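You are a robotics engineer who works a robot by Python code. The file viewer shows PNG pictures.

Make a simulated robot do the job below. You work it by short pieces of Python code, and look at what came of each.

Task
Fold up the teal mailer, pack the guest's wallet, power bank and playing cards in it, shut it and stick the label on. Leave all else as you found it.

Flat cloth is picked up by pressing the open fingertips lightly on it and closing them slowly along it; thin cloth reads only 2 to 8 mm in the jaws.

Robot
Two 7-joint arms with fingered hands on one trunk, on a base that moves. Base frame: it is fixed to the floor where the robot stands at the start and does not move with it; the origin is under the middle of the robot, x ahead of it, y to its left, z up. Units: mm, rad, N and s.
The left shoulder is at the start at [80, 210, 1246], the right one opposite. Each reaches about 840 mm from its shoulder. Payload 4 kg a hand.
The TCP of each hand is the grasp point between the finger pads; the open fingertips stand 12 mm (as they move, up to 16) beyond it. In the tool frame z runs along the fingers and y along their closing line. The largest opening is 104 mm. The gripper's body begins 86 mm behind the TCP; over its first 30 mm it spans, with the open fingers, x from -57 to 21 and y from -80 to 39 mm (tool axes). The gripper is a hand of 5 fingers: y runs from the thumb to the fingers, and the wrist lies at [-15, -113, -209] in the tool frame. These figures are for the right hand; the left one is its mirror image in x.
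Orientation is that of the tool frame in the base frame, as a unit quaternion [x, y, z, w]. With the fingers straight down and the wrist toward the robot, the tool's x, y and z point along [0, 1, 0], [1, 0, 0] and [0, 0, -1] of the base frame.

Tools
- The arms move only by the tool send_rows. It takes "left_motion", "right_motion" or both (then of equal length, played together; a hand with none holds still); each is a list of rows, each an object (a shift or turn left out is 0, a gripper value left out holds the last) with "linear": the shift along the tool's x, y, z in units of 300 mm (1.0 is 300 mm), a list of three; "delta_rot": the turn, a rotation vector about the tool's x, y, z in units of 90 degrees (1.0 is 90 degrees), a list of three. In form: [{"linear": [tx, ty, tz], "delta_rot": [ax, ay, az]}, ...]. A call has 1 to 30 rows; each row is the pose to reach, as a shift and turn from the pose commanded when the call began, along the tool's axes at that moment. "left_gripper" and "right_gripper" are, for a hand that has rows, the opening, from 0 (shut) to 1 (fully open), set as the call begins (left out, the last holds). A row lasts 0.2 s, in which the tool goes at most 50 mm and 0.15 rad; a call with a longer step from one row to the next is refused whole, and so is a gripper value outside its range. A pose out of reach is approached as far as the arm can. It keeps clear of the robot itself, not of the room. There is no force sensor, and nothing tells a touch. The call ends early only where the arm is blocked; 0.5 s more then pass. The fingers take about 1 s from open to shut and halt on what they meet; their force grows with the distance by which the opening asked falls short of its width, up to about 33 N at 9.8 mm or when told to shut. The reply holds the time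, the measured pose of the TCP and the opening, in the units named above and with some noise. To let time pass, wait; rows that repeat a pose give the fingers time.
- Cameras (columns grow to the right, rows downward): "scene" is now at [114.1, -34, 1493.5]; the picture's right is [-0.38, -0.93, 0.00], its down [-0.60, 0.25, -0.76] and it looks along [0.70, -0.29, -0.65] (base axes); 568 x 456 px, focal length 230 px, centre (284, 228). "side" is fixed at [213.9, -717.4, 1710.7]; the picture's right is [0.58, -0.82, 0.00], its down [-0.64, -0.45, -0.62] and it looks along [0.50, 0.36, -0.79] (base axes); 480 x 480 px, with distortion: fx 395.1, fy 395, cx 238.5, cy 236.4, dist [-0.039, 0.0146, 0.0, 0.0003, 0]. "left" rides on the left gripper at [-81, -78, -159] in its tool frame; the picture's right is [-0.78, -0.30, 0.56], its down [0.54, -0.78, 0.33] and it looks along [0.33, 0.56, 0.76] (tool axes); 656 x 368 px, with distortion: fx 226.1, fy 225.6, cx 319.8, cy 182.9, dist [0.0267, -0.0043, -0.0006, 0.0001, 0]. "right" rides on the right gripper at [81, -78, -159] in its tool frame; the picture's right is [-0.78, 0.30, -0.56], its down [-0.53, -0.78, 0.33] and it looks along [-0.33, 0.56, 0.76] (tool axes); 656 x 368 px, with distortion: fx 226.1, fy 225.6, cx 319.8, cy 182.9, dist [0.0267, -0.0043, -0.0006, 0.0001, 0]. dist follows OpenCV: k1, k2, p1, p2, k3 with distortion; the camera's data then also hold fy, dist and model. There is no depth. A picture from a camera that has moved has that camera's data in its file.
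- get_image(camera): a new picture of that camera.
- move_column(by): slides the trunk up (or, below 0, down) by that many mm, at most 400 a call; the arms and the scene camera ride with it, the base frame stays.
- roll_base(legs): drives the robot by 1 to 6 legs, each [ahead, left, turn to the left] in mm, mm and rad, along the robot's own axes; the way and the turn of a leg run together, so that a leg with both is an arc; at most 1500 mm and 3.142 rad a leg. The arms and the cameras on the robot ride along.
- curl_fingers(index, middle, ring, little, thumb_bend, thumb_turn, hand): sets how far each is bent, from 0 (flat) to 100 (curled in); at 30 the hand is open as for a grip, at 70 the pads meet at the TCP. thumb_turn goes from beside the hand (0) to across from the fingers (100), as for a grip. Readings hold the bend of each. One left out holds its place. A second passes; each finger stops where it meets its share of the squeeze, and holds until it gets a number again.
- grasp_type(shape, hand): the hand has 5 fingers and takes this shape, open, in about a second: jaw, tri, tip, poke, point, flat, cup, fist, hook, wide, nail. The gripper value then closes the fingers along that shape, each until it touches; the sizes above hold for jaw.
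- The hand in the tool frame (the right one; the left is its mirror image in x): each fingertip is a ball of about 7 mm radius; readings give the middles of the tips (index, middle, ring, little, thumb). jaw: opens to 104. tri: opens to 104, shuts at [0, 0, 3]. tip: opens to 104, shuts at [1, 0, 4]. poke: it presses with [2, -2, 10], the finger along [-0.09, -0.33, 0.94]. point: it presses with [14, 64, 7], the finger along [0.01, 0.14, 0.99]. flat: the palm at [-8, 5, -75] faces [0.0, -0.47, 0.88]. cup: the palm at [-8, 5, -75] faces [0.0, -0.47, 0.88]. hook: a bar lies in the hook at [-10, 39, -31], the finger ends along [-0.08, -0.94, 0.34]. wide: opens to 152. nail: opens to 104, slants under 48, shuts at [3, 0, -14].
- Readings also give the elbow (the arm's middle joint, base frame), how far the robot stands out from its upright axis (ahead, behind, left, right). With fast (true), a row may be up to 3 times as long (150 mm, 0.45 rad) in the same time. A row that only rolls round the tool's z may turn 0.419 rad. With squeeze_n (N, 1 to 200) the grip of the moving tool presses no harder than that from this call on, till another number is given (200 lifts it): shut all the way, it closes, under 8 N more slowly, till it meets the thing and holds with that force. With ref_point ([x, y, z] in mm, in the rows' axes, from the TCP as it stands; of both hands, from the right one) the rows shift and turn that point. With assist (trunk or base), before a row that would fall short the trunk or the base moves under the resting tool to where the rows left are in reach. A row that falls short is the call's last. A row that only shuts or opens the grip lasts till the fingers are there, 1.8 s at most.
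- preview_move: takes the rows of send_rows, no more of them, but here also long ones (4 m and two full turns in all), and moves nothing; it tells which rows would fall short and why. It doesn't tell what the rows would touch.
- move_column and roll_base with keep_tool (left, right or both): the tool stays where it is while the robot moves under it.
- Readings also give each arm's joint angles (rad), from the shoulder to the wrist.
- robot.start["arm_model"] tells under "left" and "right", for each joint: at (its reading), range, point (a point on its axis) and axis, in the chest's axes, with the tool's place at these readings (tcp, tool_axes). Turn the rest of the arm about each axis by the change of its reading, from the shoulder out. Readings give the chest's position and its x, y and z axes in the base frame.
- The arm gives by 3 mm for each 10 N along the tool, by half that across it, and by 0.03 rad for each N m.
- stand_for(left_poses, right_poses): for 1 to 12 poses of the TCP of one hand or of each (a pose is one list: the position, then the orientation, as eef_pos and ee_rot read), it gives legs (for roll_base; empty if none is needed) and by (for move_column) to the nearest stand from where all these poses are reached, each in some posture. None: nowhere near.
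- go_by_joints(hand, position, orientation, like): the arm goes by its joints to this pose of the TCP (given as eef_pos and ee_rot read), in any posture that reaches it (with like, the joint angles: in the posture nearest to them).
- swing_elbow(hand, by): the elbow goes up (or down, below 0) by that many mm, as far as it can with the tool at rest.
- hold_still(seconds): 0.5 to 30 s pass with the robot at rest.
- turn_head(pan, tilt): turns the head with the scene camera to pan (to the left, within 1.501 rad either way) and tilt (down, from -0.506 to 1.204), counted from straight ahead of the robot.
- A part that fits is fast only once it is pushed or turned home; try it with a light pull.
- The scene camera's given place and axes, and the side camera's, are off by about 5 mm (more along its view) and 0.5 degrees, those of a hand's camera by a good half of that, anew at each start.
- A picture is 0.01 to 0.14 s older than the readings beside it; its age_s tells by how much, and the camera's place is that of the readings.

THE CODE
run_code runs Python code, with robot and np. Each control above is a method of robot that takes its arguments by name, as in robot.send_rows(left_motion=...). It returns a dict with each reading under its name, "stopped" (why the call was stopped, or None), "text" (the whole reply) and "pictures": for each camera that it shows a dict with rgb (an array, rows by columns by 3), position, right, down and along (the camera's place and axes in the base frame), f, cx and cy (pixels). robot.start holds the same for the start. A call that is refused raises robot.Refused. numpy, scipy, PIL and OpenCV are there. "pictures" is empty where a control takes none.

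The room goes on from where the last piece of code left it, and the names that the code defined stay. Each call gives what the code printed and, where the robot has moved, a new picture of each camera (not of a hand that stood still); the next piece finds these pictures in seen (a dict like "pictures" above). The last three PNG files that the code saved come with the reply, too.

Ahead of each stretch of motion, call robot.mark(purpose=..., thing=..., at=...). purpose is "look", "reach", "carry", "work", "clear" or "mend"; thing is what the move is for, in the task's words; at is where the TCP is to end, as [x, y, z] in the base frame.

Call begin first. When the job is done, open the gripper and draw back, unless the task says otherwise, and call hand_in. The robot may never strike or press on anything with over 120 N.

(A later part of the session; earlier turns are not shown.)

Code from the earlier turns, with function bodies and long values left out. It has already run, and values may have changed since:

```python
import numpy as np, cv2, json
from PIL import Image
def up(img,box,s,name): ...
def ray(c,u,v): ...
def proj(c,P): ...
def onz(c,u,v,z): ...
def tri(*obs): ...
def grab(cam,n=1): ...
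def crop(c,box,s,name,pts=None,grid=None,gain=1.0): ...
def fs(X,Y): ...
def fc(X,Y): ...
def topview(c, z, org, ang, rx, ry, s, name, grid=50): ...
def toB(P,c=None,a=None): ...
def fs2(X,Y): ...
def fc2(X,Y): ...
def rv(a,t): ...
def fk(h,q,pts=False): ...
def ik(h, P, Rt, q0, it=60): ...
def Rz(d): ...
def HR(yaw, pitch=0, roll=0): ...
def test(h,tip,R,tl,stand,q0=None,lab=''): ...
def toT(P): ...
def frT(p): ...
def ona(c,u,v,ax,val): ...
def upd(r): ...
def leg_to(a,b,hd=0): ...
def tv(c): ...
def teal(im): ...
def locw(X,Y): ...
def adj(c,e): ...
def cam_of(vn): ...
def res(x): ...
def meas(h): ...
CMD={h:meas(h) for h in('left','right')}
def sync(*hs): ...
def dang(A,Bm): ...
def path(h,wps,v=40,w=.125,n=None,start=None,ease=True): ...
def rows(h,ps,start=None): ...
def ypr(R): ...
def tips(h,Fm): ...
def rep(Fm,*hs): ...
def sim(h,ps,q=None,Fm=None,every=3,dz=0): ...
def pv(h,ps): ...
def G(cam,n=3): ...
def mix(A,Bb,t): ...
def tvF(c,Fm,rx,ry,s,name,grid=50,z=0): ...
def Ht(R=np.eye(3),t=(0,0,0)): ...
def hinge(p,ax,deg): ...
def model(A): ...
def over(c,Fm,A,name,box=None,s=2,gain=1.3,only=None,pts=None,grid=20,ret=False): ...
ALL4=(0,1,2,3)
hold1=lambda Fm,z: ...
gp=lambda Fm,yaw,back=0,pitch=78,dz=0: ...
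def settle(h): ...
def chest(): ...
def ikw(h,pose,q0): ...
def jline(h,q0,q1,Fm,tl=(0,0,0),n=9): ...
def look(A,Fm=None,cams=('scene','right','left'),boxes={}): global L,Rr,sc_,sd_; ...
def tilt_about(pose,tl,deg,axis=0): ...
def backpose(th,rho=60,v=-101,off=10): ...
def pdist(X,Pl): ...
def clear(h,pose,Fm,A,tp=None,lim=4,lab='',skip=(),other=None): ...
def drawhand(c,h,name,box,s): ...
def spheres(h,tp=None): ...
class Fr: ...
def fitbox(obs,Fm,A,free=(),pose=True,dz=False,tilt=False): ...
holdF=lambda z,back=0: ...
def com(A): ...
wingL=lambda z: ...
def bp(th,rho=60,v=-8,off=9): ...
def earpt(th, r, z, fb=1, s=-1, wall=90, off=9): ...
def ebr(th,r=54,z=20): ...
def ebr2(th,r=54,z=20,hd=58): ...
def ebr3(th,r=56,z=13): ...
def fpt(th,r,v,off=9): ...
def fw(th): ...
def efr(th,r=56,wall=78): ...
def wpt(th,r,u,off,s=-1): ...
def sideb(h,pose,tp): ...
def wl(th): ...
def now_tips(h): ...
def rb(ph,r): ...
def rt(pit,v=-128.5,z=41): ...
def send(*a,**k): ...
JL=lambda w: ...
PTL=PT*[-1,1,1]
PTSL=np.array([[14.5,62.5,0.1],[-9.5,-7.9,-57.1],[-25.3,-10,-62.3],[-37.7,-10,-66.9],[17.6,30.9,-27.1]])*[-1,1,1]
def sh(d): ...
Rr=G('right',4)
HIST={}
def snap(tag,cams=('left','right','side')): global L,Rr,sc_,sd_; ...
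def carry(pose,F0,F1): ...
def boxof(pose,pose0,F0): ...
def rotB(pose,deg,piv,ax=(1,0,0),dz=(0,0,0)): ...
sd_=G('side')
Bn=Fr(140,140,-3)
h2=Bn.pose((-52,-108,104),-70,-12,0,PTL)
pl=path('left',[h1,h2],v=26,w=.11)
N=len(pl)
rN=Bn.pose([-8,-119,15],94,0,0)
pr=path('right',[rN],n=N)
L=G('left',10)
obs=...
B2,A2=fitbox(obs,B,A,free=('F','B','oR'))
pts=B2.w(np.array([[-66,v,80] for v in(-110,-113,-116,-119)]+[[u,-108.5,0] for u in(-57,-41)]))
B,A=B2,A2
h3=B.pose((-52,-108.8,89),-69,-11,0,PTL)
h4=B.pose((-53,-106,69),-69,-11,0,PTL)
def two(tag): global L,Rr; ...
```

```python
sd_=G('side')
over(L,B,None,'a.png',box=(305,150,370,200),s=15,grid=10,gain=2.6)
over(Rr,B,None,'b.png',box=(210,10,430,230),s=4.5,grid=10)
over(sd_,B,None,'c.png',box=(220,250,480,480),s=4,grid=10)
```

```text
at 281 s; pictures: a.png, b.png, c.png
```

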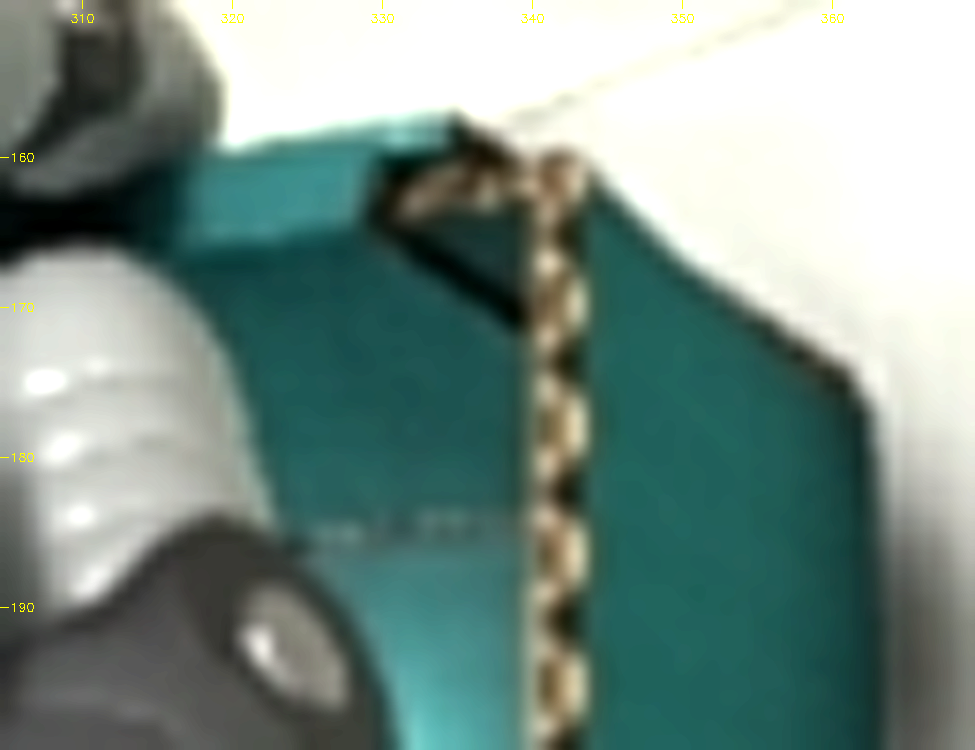

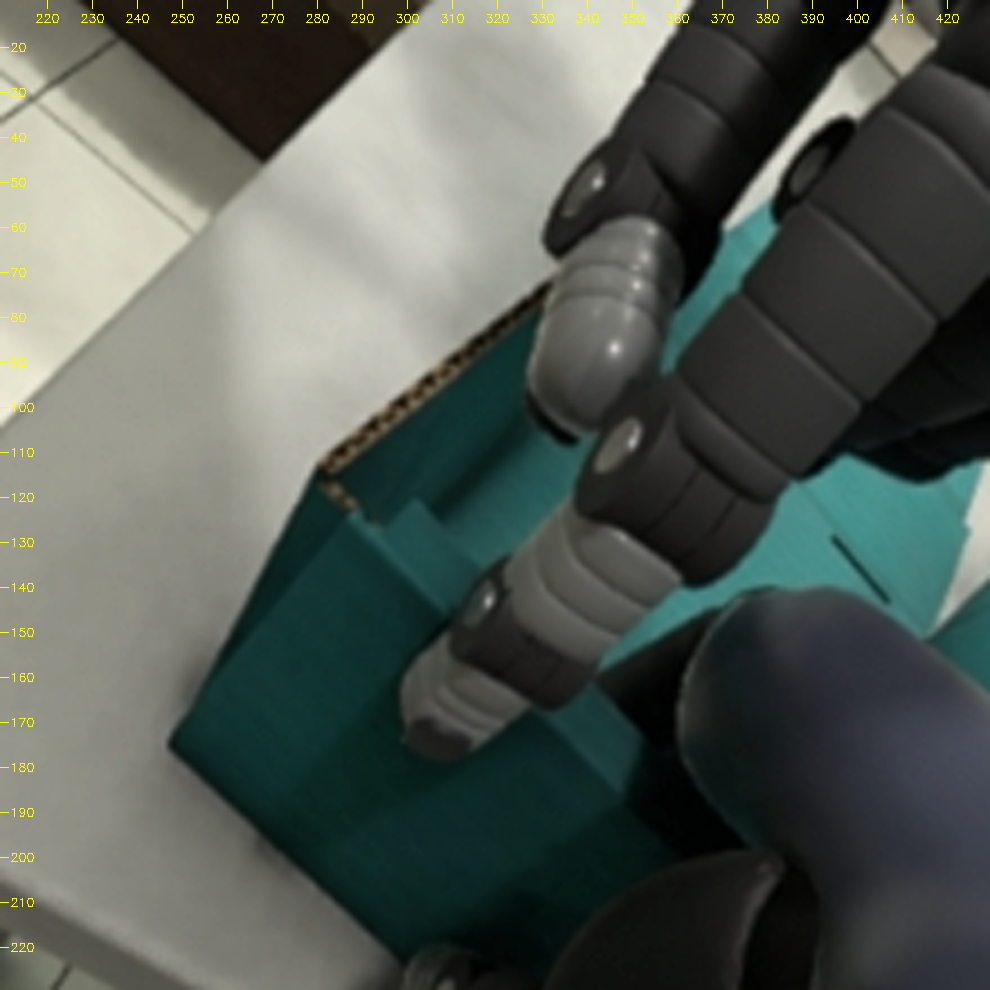

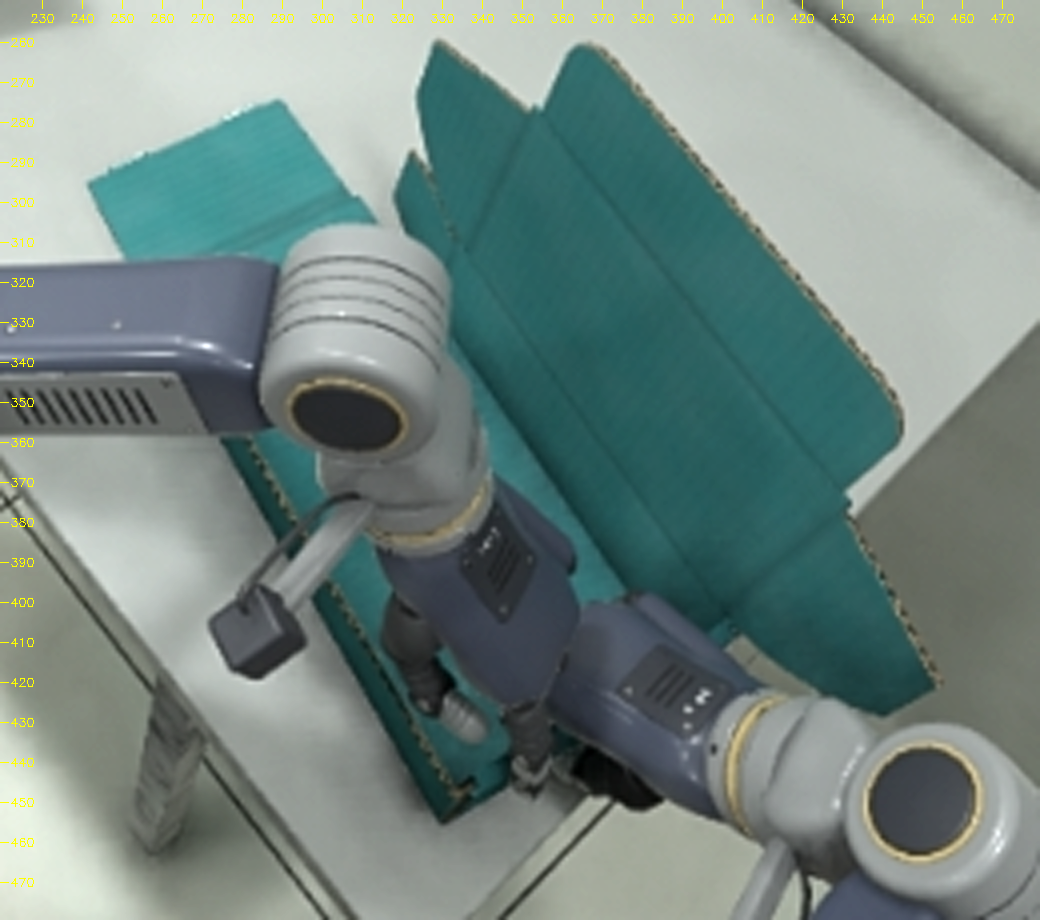

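```python
obs=[(Rr,(247,175),'base',0),(Rr,(281,113.5),'F',1),(Rr,(401,136),'slotL1',ALL4),(Rr,(287.5,123),'oR',1),
(L,(362,177),'base',0),(L,(341.5,160.5),'F',1),(L,(334.5,157.3),'oR',1),
(sd_,(329,259.5),'fL',5),(sd_,(455,421),'fR',5),(sd_,(330,455.5),'base',0),(sd_,(289.5,274.3),'iL',10),(sd_,(241.5,295.3),'iL',1)]
B2,A2=fitbox(obs,B,A,free=('F','B','oR'));rep(B2)
j1=B2.pose(B2.l(CMD['left'][0]+CMD['left'][1]@PTL)+[0,-8,27],ypr(B2.R.T@CMD['left'][1])[0]+5,-11,0,PTL)
j2=B2.pose((-58,-112,98),-15,-12,0,PTL);j3=B2.pose((-58,-110,86),-15,-12,0,PTL)
pl=path('left',[j1,j2],v=22,w=.13)
for i,p in enumerate(pl+[j3]): clear('left',p,B2,A2,PTSL,lim=6,lab=str(i)+str(B2.l(p[0]+p[1]@PTL).round()),other=(CMD['right'],None))
sim('left',pl+[j3])
```

```text
Fr(157.1,136.6,-11.8,z-0.0,rx0.0,ry-0.0) {'F': 83.5, 'B': 89.0, 'oR': 89.0} res [0.7, -0.2, 0.4, 0.7, 0.6, 0.8, 0.6, -0.0, 0.7, -0.7, 1.2, -1.1, 1.0, -0.6, 0.2, -0.6, -0.7, -0.5, -0.3, -0.3, -0.0, -0.5, -0.8, -0.2]
left tcp [-70.3 -57.4  83.4] ypr [-61.7 -10.   -0.3] dev [-1.2 -4.5  2. ] 0.019 w 0.3 [24.0, 100.0, 100.0, 100.0, 99.0, 88.0] 
   tips [[-52.0, -125.2, 74.6], [-59.9, -55.1, 141.2], [-46.0, -46.4, 146.4], [-37.3, -40.8, 150.4], [-68.2, -96.5, 104.1]] 
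   q [0.106, 0.85, -0.852, 1.452, 0.866, -1.564, -0.393] elbow [-98.2 378.4 171.7]
right tcp [  -7.8 -118.    14.6] ypr [102.9  -0.    0.4] dev [-0.6  1.1 -0.4] 0.007 w 10.1 [67.0, 70.0, 71.0, 69.0, 68.0, 100.0] 
   tips [[-19.2, -107.2, 11.6], [0.5, -106.0, 12.4], [16.6, -105.1, 16.6], [30.4, -97.1, 26.3], [-9.6, -125.0, 13.6]] 
   q [0.375, 0.719, -0.607, 1.182, 1.028, -1.637, -1.292] elbow [-139.8 -155.7  142.2]
0[ -52. -117.   83.] {'idxD:eFR': 0, 'idxD:oR': -4, 'idxD:sR': -3, 'idxD:iR': -3, 'idxD:other palm': 15}
1[ -52. -121.   96.] {'idxD:other palm': 16}
2[ -51. -121.   97.] {'idxD:other palm': 16}
3[ -51. -120.   98.] {'idxD:other palm': 16}
4[ -52. -119.   98.] {'idxD:other palm': 16}
5[ -54. -116.   98.] {'idxD:other palm': 17}
6[ -56. -113.   98.] {'idxD:other palm': 19}
7[ -58. -112.   98.] {'idxD:other palm': 20}
8[ -58. -110.   86.] {'idxD:eFR': 2, 'idxD:oR': 2, 'idxD:sR': 0, 'idxD:iR': -1, 'idxD:other palm': 18}
0 err 0 0.00 [0.09, 0.88, -0.85, 1.46, 0.85, -1.59, -0.33] el [-92. 378. 178.] wr [ 67. 167. 323.]
3 err 0 0.00 [0.05, 0.84, -0.85, 1.6, 0.67, -1.66, 0.09] el [-97. 369. 171.] wr [ 25. 151. 338.]
6 err 0 0.00 [-0.02, 0.8, -0.87, 1.7, 0.46, -1.78, 0.52] el [-105.  353.  162.] wr [-18. 127. 340.]
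8 err 0 0.00 [-0.02, 0.76, -0.89, 1.71, 0.41, -1.78, 0.58] el [-113.  354.  155.] wr [-24. 125. 328.]
at 281 s; pictures: none, as the robot has not moved
```

```python
B,A=B2,A2
j0=B.pose(B.l(CMD['left'][0]+CMD['left'][1]@PTL)+[0,-12,9],ypr(B.R.T@CMD['left'][1])[0],-11,0,PTL)
pl=[j0]+path('left',[j1,j2],v=22,w=.13,start=j0)
robot.mark(purpose='mend',thing='tabs of the right side wall',at=j2[0].tolist())
send(left=pl)
rep(B)
snap('hover3');L=G('left',10)
over(L,B,A,'a.png',box=(290,120,400,220),s=9,grid=10,gain=1.8)
over(Rr,B,A,'b.png',box=(230,70,410,230),s=5.5,grid=10)
over(sd_,B,A,'c.png',box=(220,250,480,480),s=4,grid=10)
```

```text
left tcp [-113.4  -83.4  111.9] ypr [-15.  -11.9  -0.2] dev [-0.3 -0.9  0.5] 0.005 w 96.0 [29.0, 100.0, 100.0, 100.0, 99.0, 88.0] 
   tips [[-58.4, -111.0, 99.2], [-106.1, -74.9, 169.6], [-102.7, -58.9, 174.9], [-100.7, -48.8, 179.0], [-82.8, -109.0, 131.4]] 
   q [-0.044, 0.794, -0.864, 1.717, 0.428, -1.81, 0.586] elbow [-107.7  349.1  161.1]
right tcp [  -7.4 -119.    16. ] ypr [103.3  -0.3   0.4] dev [-0.2  0.   1. ] 0.013 w 8.3 [68.0, 69.0, 68.0, 68.0, 69.0, 100.0] 
   tips [[-17.8, -109.1, 13.0], [-0.7, -106.1, 13.7], [17.2, -101.6, 16.4], [30.7, -97.8, 27.6], [-5.7, -125.8, 13.6]] 
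   q [0.379, 0.717, -0.607, 1.183, 1.026, -1.642, -1.295] elbow [-139.1 -153.5  141.7]
at 283 s; pictures: scene, left, side, a.png, b.png, c.png
```

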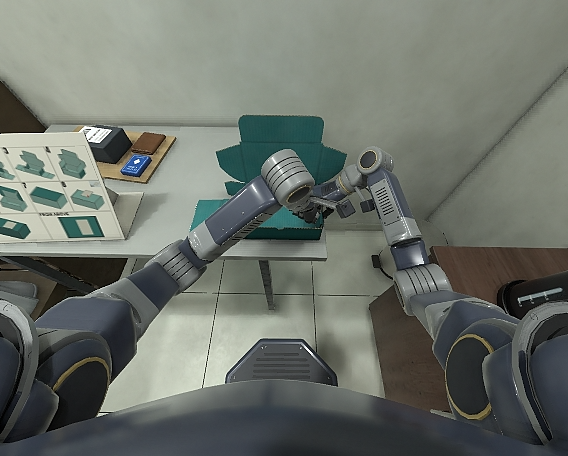

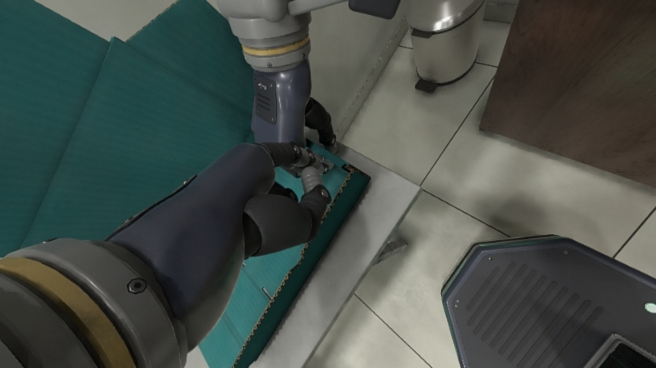

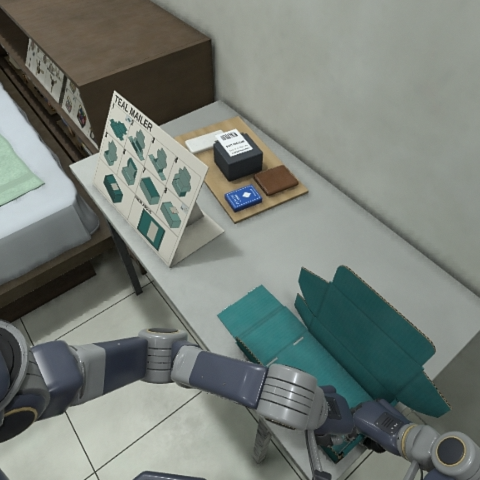

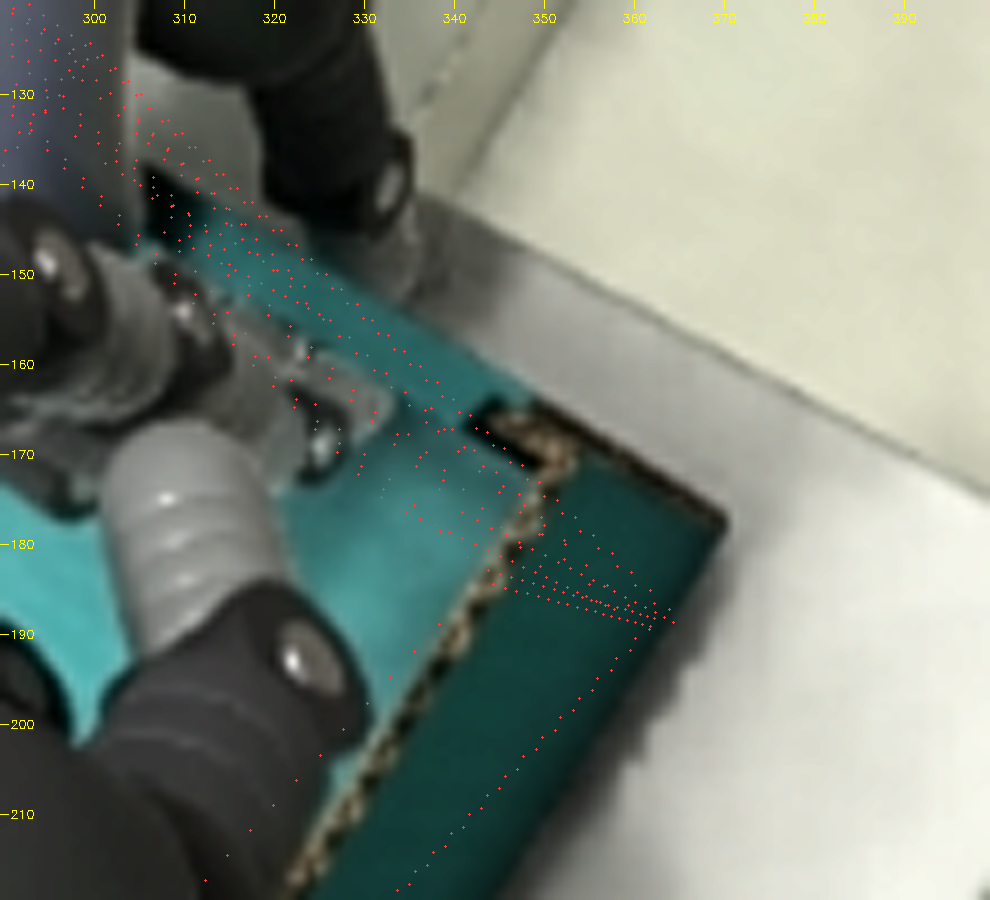

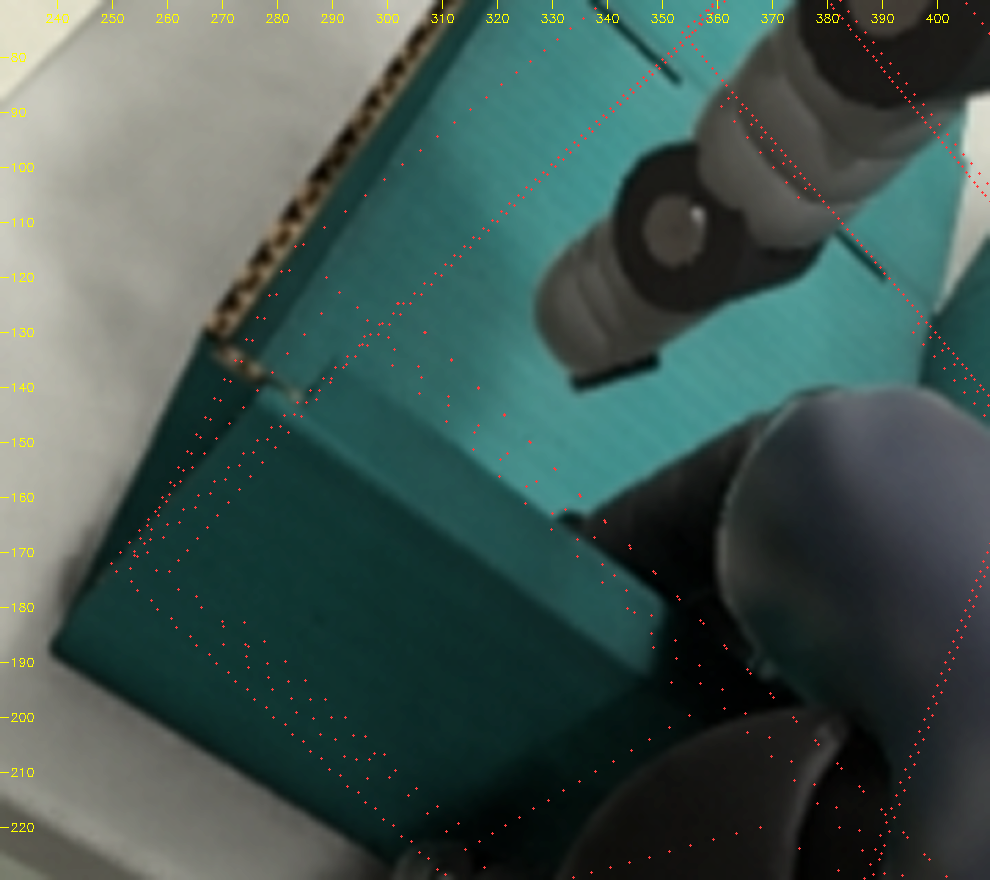

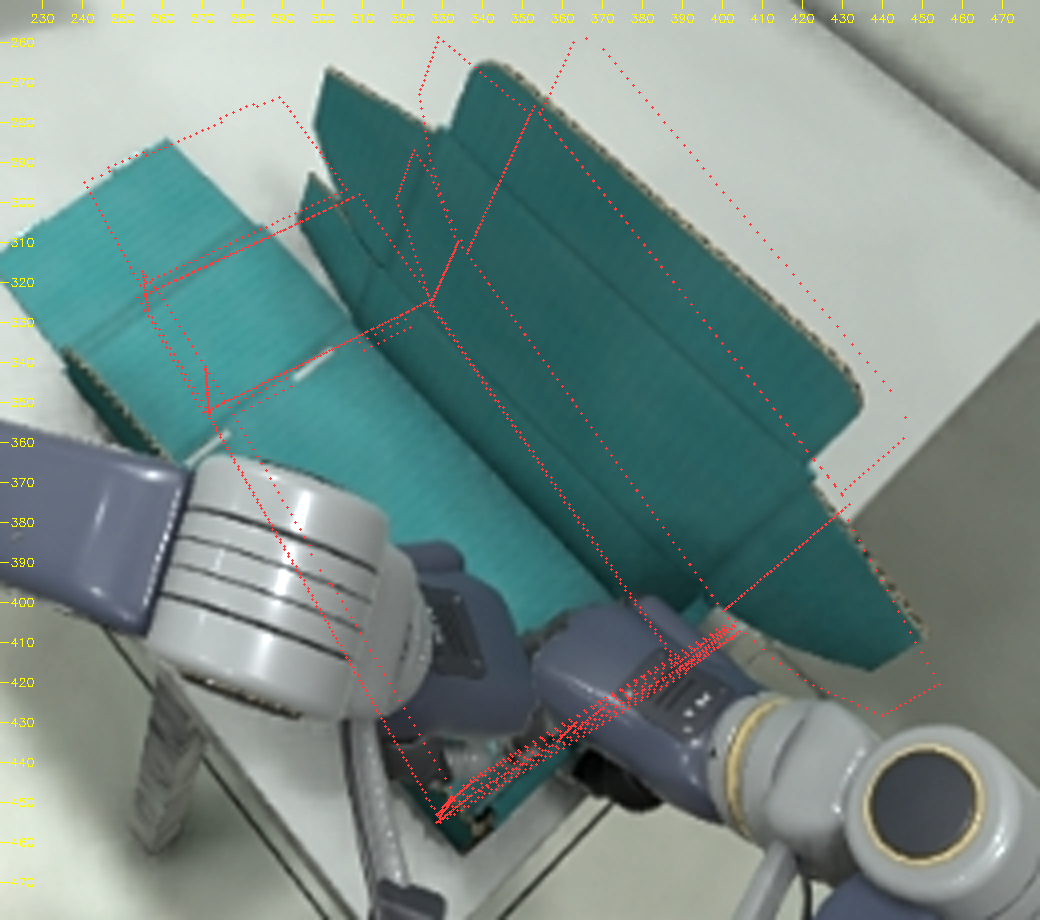

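```python
obs=[(Rr,(239,188),'base',0),(Rr,(268,131),'F',1),(Rr,(344.5,77),'slotL-1',ALL4),(Rr,(276,141),'oR',1),
(L,(370,178),'base',0),(L,(352,170),'F',1),(L,(347.5,164),'oR',1),
(sd_,(302,266.3),'fL',5),(sd_,(451.5,408.5),'fR',5),(sd_,(335.5,463),'base',0),(sd_,(261,284.5),'iL',10),(sd_,(297.7,340.5),'slotL1',ALL4)]
B2,A2=fitbox(obs,Fr(135,140,0),A,free=('F','B','oR'));rep(B2)
B,A=B2,A2
def two(tag,bl=(315,145,375,195),br=(265,110,355,185),new=True):
    global L,Rr
    if new: L=G('left',10);Rr=G('right',4);HIST[tag]={'left':L,'right':Rr}
    pts=B.w(np.array([[-66,v,80] for v in(-110,-113,-116,-119)]+[tips('left',B)[0]]))
    a=over(L,B,None,'',box=bl,s=12,grid=10,gain=2.2,pts=pts,ret=True);b=over(Rr,B,None,'',box=br,s=8,grid=10,gain=2,pts=pts,ret=True)
    return np.hstack([a,b])
Image.fromarray(two('',new=False)).save('a.png')
```

```text
Fr(134.0,138.5,-0.2,z-0.0,rx0.0,ry-0.0) {'F': 83.5, 'B': 89.3, 'oR': 88.8} res [0.8, -0.8, 1.0, -0.1, 0.4, -0.9, 1.7, -0.9, 1.1, -0.7, 2.3, -1.0, 2.8, -1.0, -0.0, 0.2, -0.2, -0.3, -0.3, -0.2, 0.2, -0.5, 0.7, -0.1]
left tcp [-104.7  -60.8  111.9] ypr [-26.6 -11.9  -0.2] dev [-0.5 -0.8  0.5] 0.005 w 96.0 [29.0, 100.0, 100.0, 100.0, 99.0, 88.0] 
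   tips [[-56.3, -98.9, 99.2], [-95.9, -53.9, 169.6], [-89.3, -39.0, 174.8], [-85.3, -29.4, 178.9], [-79.9, -92.0, 131.4]] 
   q [-0.044, 0.794, -0.864, 1.717, 0.428, -1.81, 0.586] elbow [-107.7  349.1  161.1]
right tcp [  -7.9 -116.9   16. ] ypr [91.7 -0.3  0.4] dev [-0.2  0.1  1. ] 0.013 w 8.3 [68.0, 69.0, 68.0, 68.0, 69.0, 100.0] 
   tips [[-16.2, -105.1, 13.0], [1.2, -105.6, 13.7], [19.6, -104.7, 16.4], [33.6, -103.8, 27.6], [-7.6, -123.9, 13.6]] 
   q [0.379, 0.717, -0.607, 1.183, 1.026, -1.642, -1.295] elbow [-139.1 -153.5  141.7]
at 283 s; pictures: a.png
```

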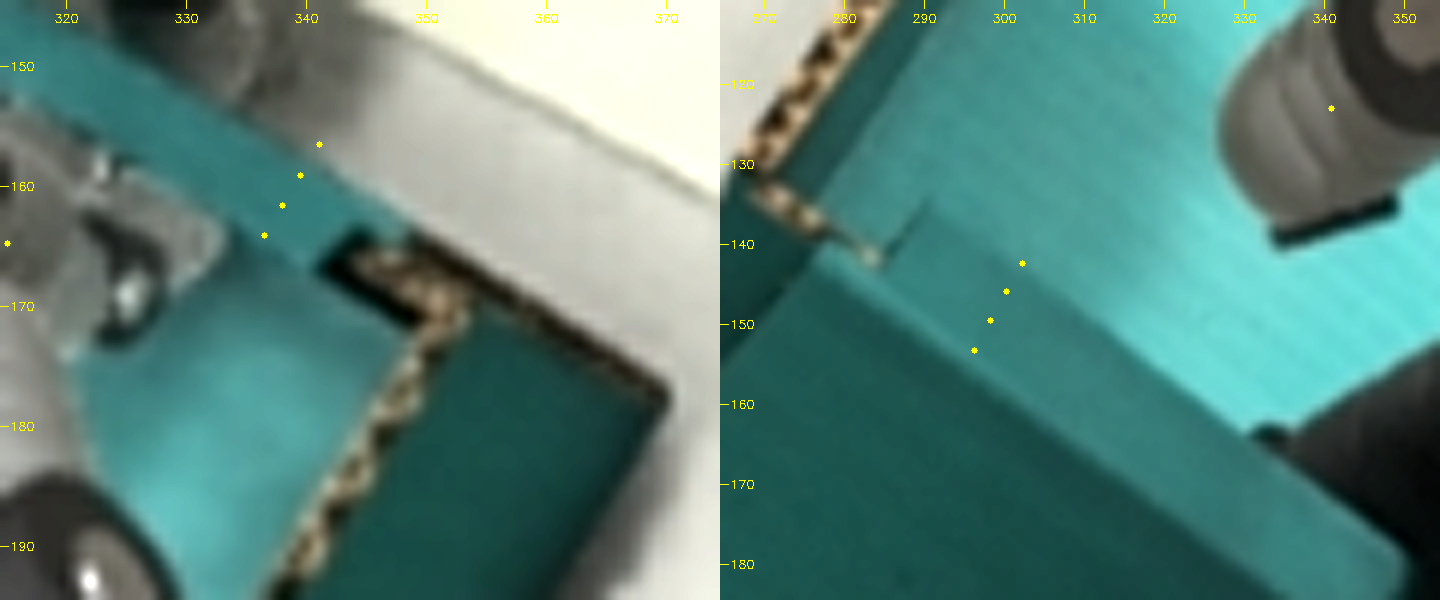

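```python
j3=B.pose((-60,-108.3,91),-12,-12,0,PTL);j4=B.pose((-62,-108,71),-12,-12,0,PTL)
clear('left',j3,B,A,PTSL,other=(CMD['right'],None))
robot.mark(purpose='work',thing='tabs of the right side wall',at=j4[0].tolist())
send(left=path('left',[j3],n=3,ease=False)+path('left',[j4],n=4,start=j3,ease=False))
rep(B)
Image.fromarray(two('press2')).save('a.png')
```

```text
{'idxD:other palm': 24}
left tcp [-118.1  -83.3   98.3] ypr [-12.   -8.9  -1.1] dev [ 0.4 -1.8 13.9] 0.057 w 0.0 [29.0, 100.0, 100.0, 100.0, 99.0, 88.0] 
   tips [[-60.6, -110.9, 89.1], [-114.1, -72.9, 156.0], [-111.7, -56.7, 161.0], [-110.4, -46.3, 164.8], [-87.2, -106.7, 119.8]] 
   q [-0.147, 0.737, -0.888, 1.714, 0.236, -1.826, 0.883] elbow [-120.5  330.4  150.4]
right tcp [  -8.1 -117.    15.8] ypr [91.3 -0.3  0.3] dev [-0.4 -0.1  0.8] 0.007 w 8.6 [69.0, 69.0, 69.0, 68.0, 69.0, 100.0] 
   tips [[-17.4, -105.8, 12.9], [1.1, -105.8, 13.5], [19.5, -105.1, 16.3], [33.5, -104.2, 27.5], [-7.9, -124.0, 13.4]] 
   q [0.375, 0.721, -0.607, 1.171, 1.026, -1.635, -1.3] elbow [-142.3 -155.5  144.8]
at 285 s; pictures: scene, left, side, a.png
```

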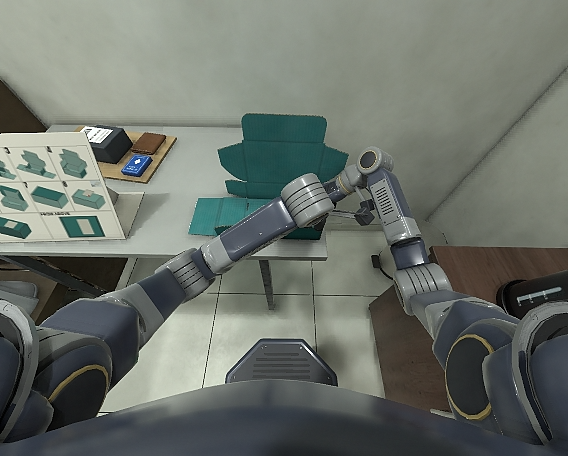

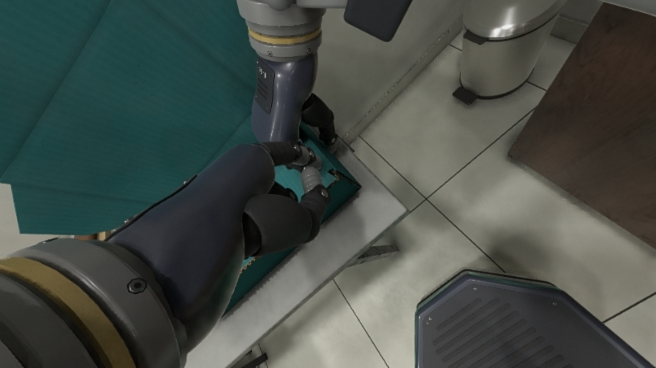

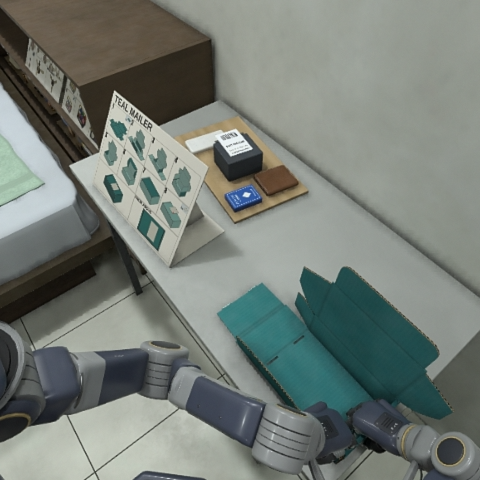

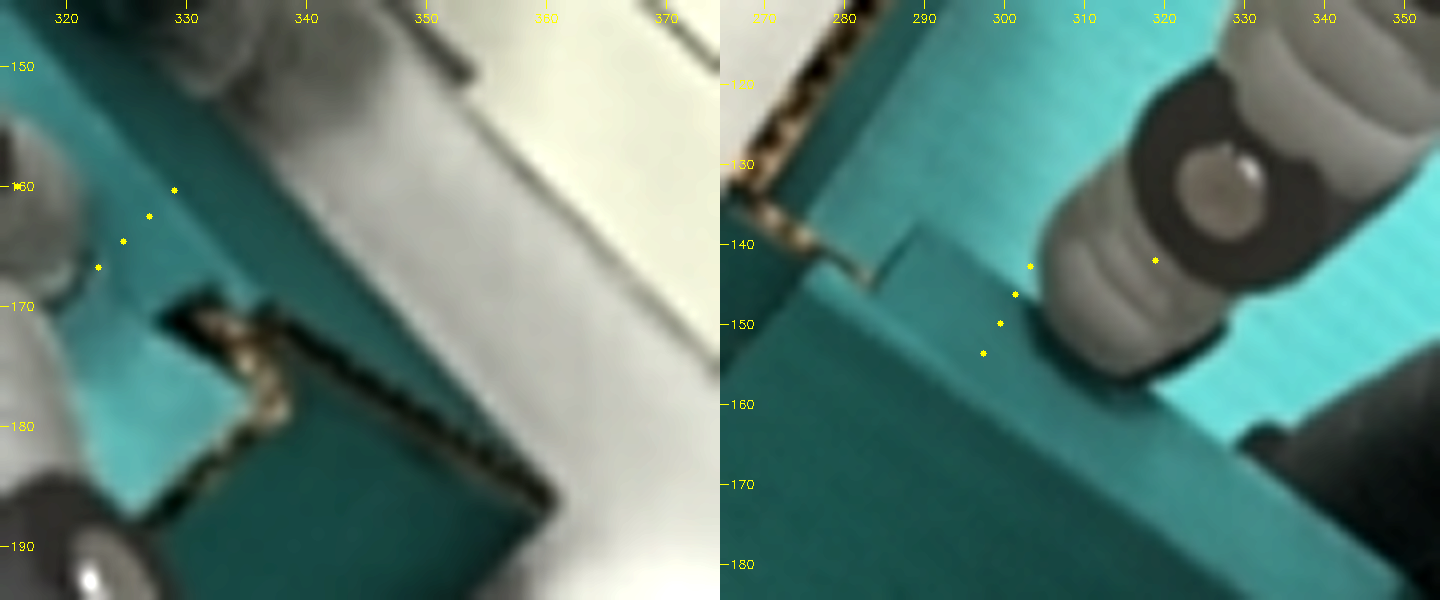

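```python
send(right=[CMD['right']]*3,rg=0.09)
rep(B)
Image.fromarray(two('eased')).save('a.png')
```

```text
left tcp [-116.3  -82.5   97.1] ypr [-12.   -9.1  -1.1] dev [ 2.3 -1.  12.7] 0.054 w 0.0 [29.0, 100.0, 100.0, 100.0, 99.0, 88.0] 
   tips [[-59.4, -108.6, 87.9], [-112.1, -72.1, 154.8], [-109.7, -55.8, 159.7], [-108.4, -45.5, 163.6], [-85.3, -105.8, 118.5]] 
   q [-0.147, 0.735, -0.888, 1.71, 0.234, -1.824, 0.883] elbow [-120.4  333.6  150. ]
right tcp [  -9.1 -116.8   16. ] ypr [91.4 -0.2  0.4] dev [-1.4  0.2  1. ] 0.009 w 13.8 [68.0, 68.0, 68.0, 66.0, 65.0, 100.0] 
   tips [[-18.4, -105.6, 13.1], [0.1, -105.6, 13.7], [17.6, -105.0, 16.9], [33.2, -101.6, 26.9], [-9.5, -126.8, 13.5]] 
   q [0.374, 0.723, -0.607, 1.168, 1.028, -1.635, -1.3] elbow [-137.7 -158.2  145.8]
at 287 s; pictures: scene, right, side, a.png
```

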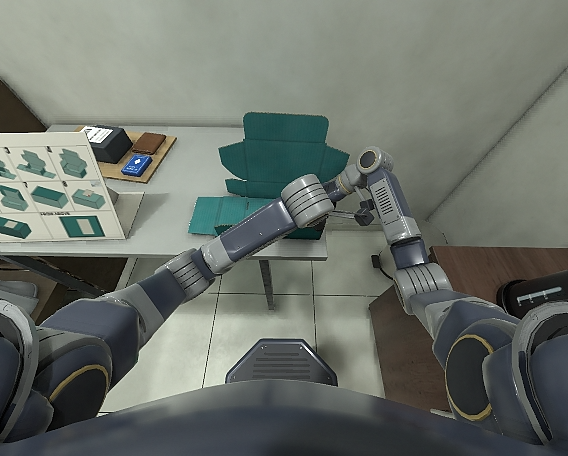

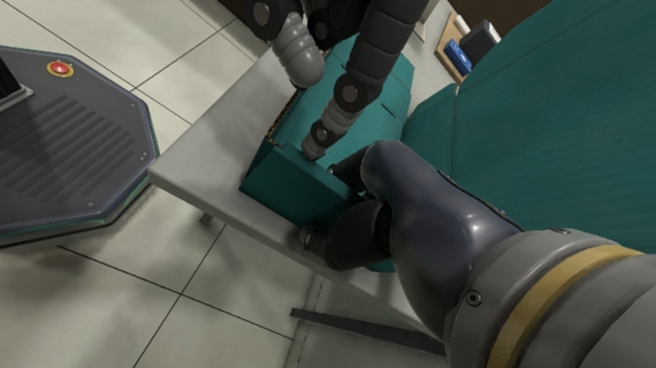

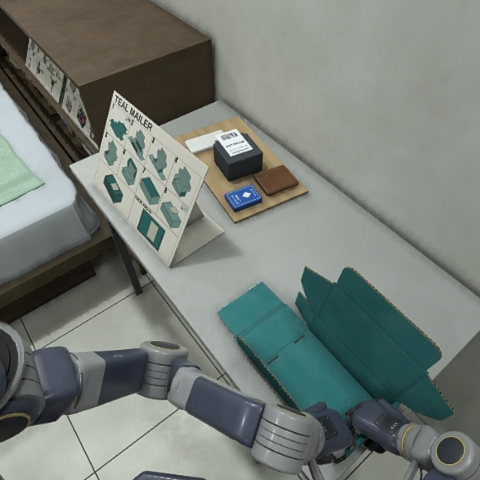

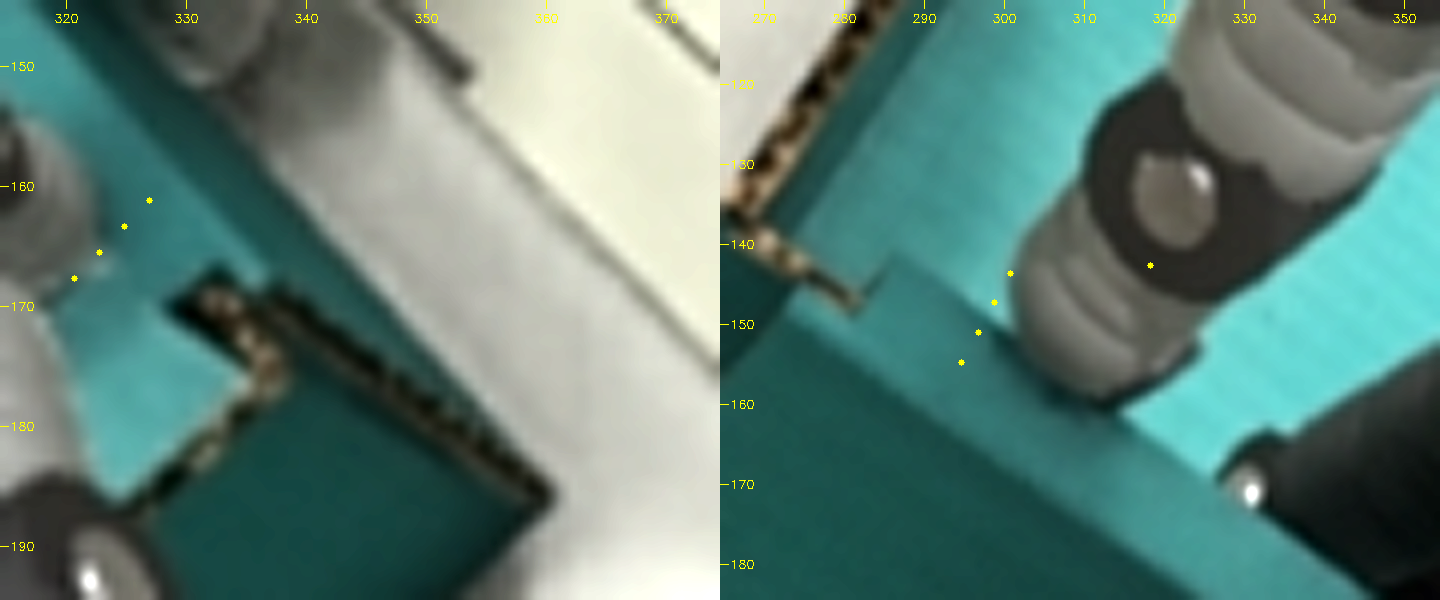

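```python
send(right=[CMD['right']]*4,rg=0,squeeze_n=20)
rep(B)
i1=two('resq')
j5=B.pose((-60,-108,92),-12,-12,0,PTL);j6=B.pose((-52,-84,108),-48,-8,0,PTL)
pl=path('left',[j5],n=3,ease=False)+path('left',[j6],start=j5,w=.14)
for p in pl[3:]: clear('left',p,B,A,PTSL,other=(CMD['right'],None))
Image.fromarray(i1).save('a.png')
```

```text
left tcp [-116.4  -82.8   96.8] ypr [-12.   -9.1  -1.1] dev [ 2.2 -1.3 12.4] 0.054 w 96.0 [29.0, 100.0, 100.0, 100.0, 99.0, 88.0] 
   tips [[-58.3, -108.4, 88.4], [-112.2, -72.4, 154.5], [-109.8, -56.2, 159.4], [-108.5, -45.8, 163.3], [-85.4, -106.1, 118.2]] 
   q [-0.147, 0.735, -0.89, 1.71, 0.234, -1.822, 0.883] elbow [-120.4  333.6  150. ]
right tcp [  -8.6 -117.    15.9] ypr [91.5 -0.3  0.3] dev [-0.9 -0.   0.9] 0.009 w 9.6 [68.0, 68.0, 68.0, 69.0, 68.0, 100.0] 
   tips [[-15.3, -106.2, 13.9], [2.2, -105.4, 13.7], [19.5, -105.6, 16.0], [33.2, -105.0, 27.9], [-7.7, -124.2, 13.5]] 
   q [0.374, 0.724, -0.607, 1.166, 1.028, -1.637, -1.304] elbow [-137.7 -158.2  145.8]
 {'idxD:other palm': 22}
 {'idxD:other palm': 19}
 {'idxD:other palm': 17}
 {'idxD:other palm': 17}
 {'idxD:other palm': 19}
 {'idxD:other palm': 20}
at 289 s; pictures: scene, left, side, a.png
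```

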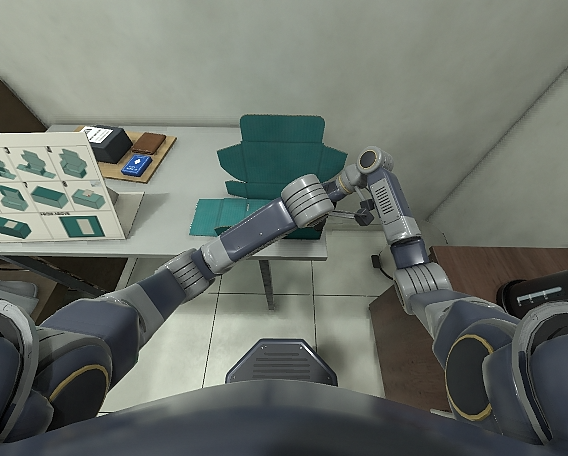

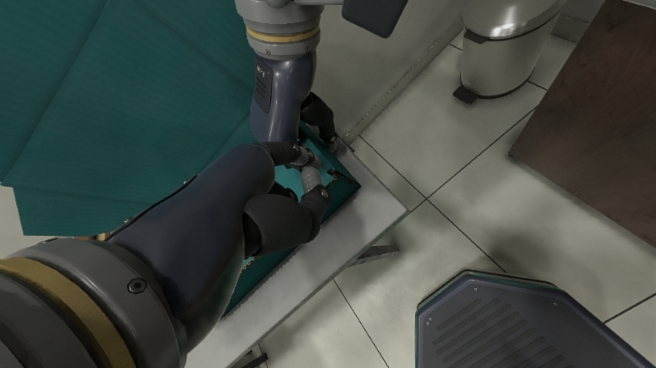

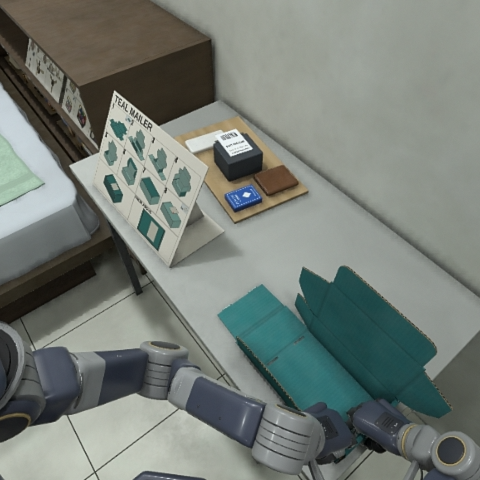

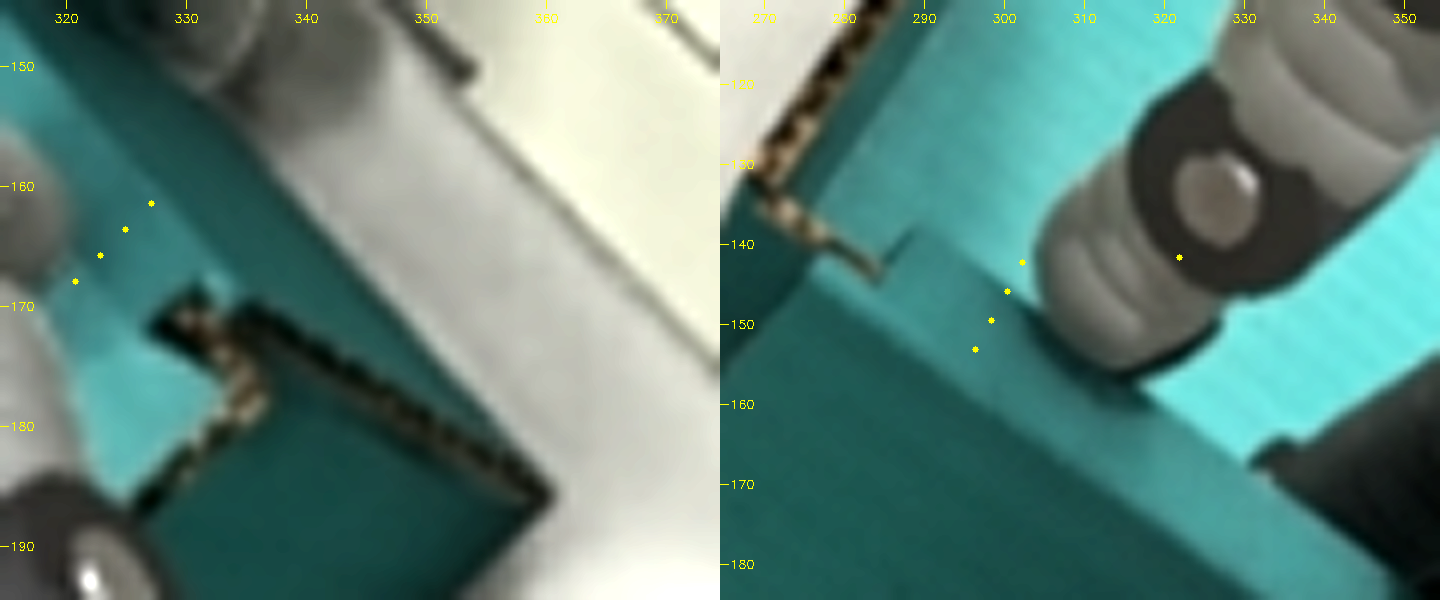

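```python
robot.mark(purpose='clear',thing='right side wall of the teal mailer',at=j6[0].tolist())
send(left=pl)
i1=two('lifted',bl=(320,150,380,200))
send(right=[CMD['right']]*2,rg=0.13)
rep(B)
i2=two('test',bl=(320,150,380,200))
Image.fromarray(np.vstack([i1,i2])).save('a.png')
```

```text
left tcp [-81.5 -29.7 118. ] ypr [-47.6  -7.9   0.1] dev [ 1.2 -1.   0.8] 0.007 w 0.1 [29.0, 100.0, 100.0, 100.0, 99.0, 88.0] 
   tips [[-50.5, -84.8, 109.7], [-73.8, -23.6, 176.0], [-62.5, -11.7, 181.2], [-55.6, -4.1, 185.3], [-70.5, -66.6, 139.8]] 
   q [0.15, 0.782, -0.867, 1.742, 0.635, -1.672, 0.127] elbow [-117.1  389.9  158.3]
right tcp [  -8.1 -116.    14.6] ypr [91.5 -0.2  0.4] dev [-0.3  1.  -0.4] 0.010 w 17.9 [62.0, 63.0, 62.0, 62.0, 63.0, 100.0] 
   tips [[-14.8, -98.9, 11.0], [2.0, -98.5, 9.9], [19.8, -98.3, 14.3], [33.6, -94.6, 25.9], [-6.3, -133.4, 11.6]] 
   q [0.377, 0.717, -0.607, 1.182, 1.025, -1.639, -1.295] elbow [-136.2 -157.   142. ]
at 293 s; pictures: scene, right, left, side, a.png
```

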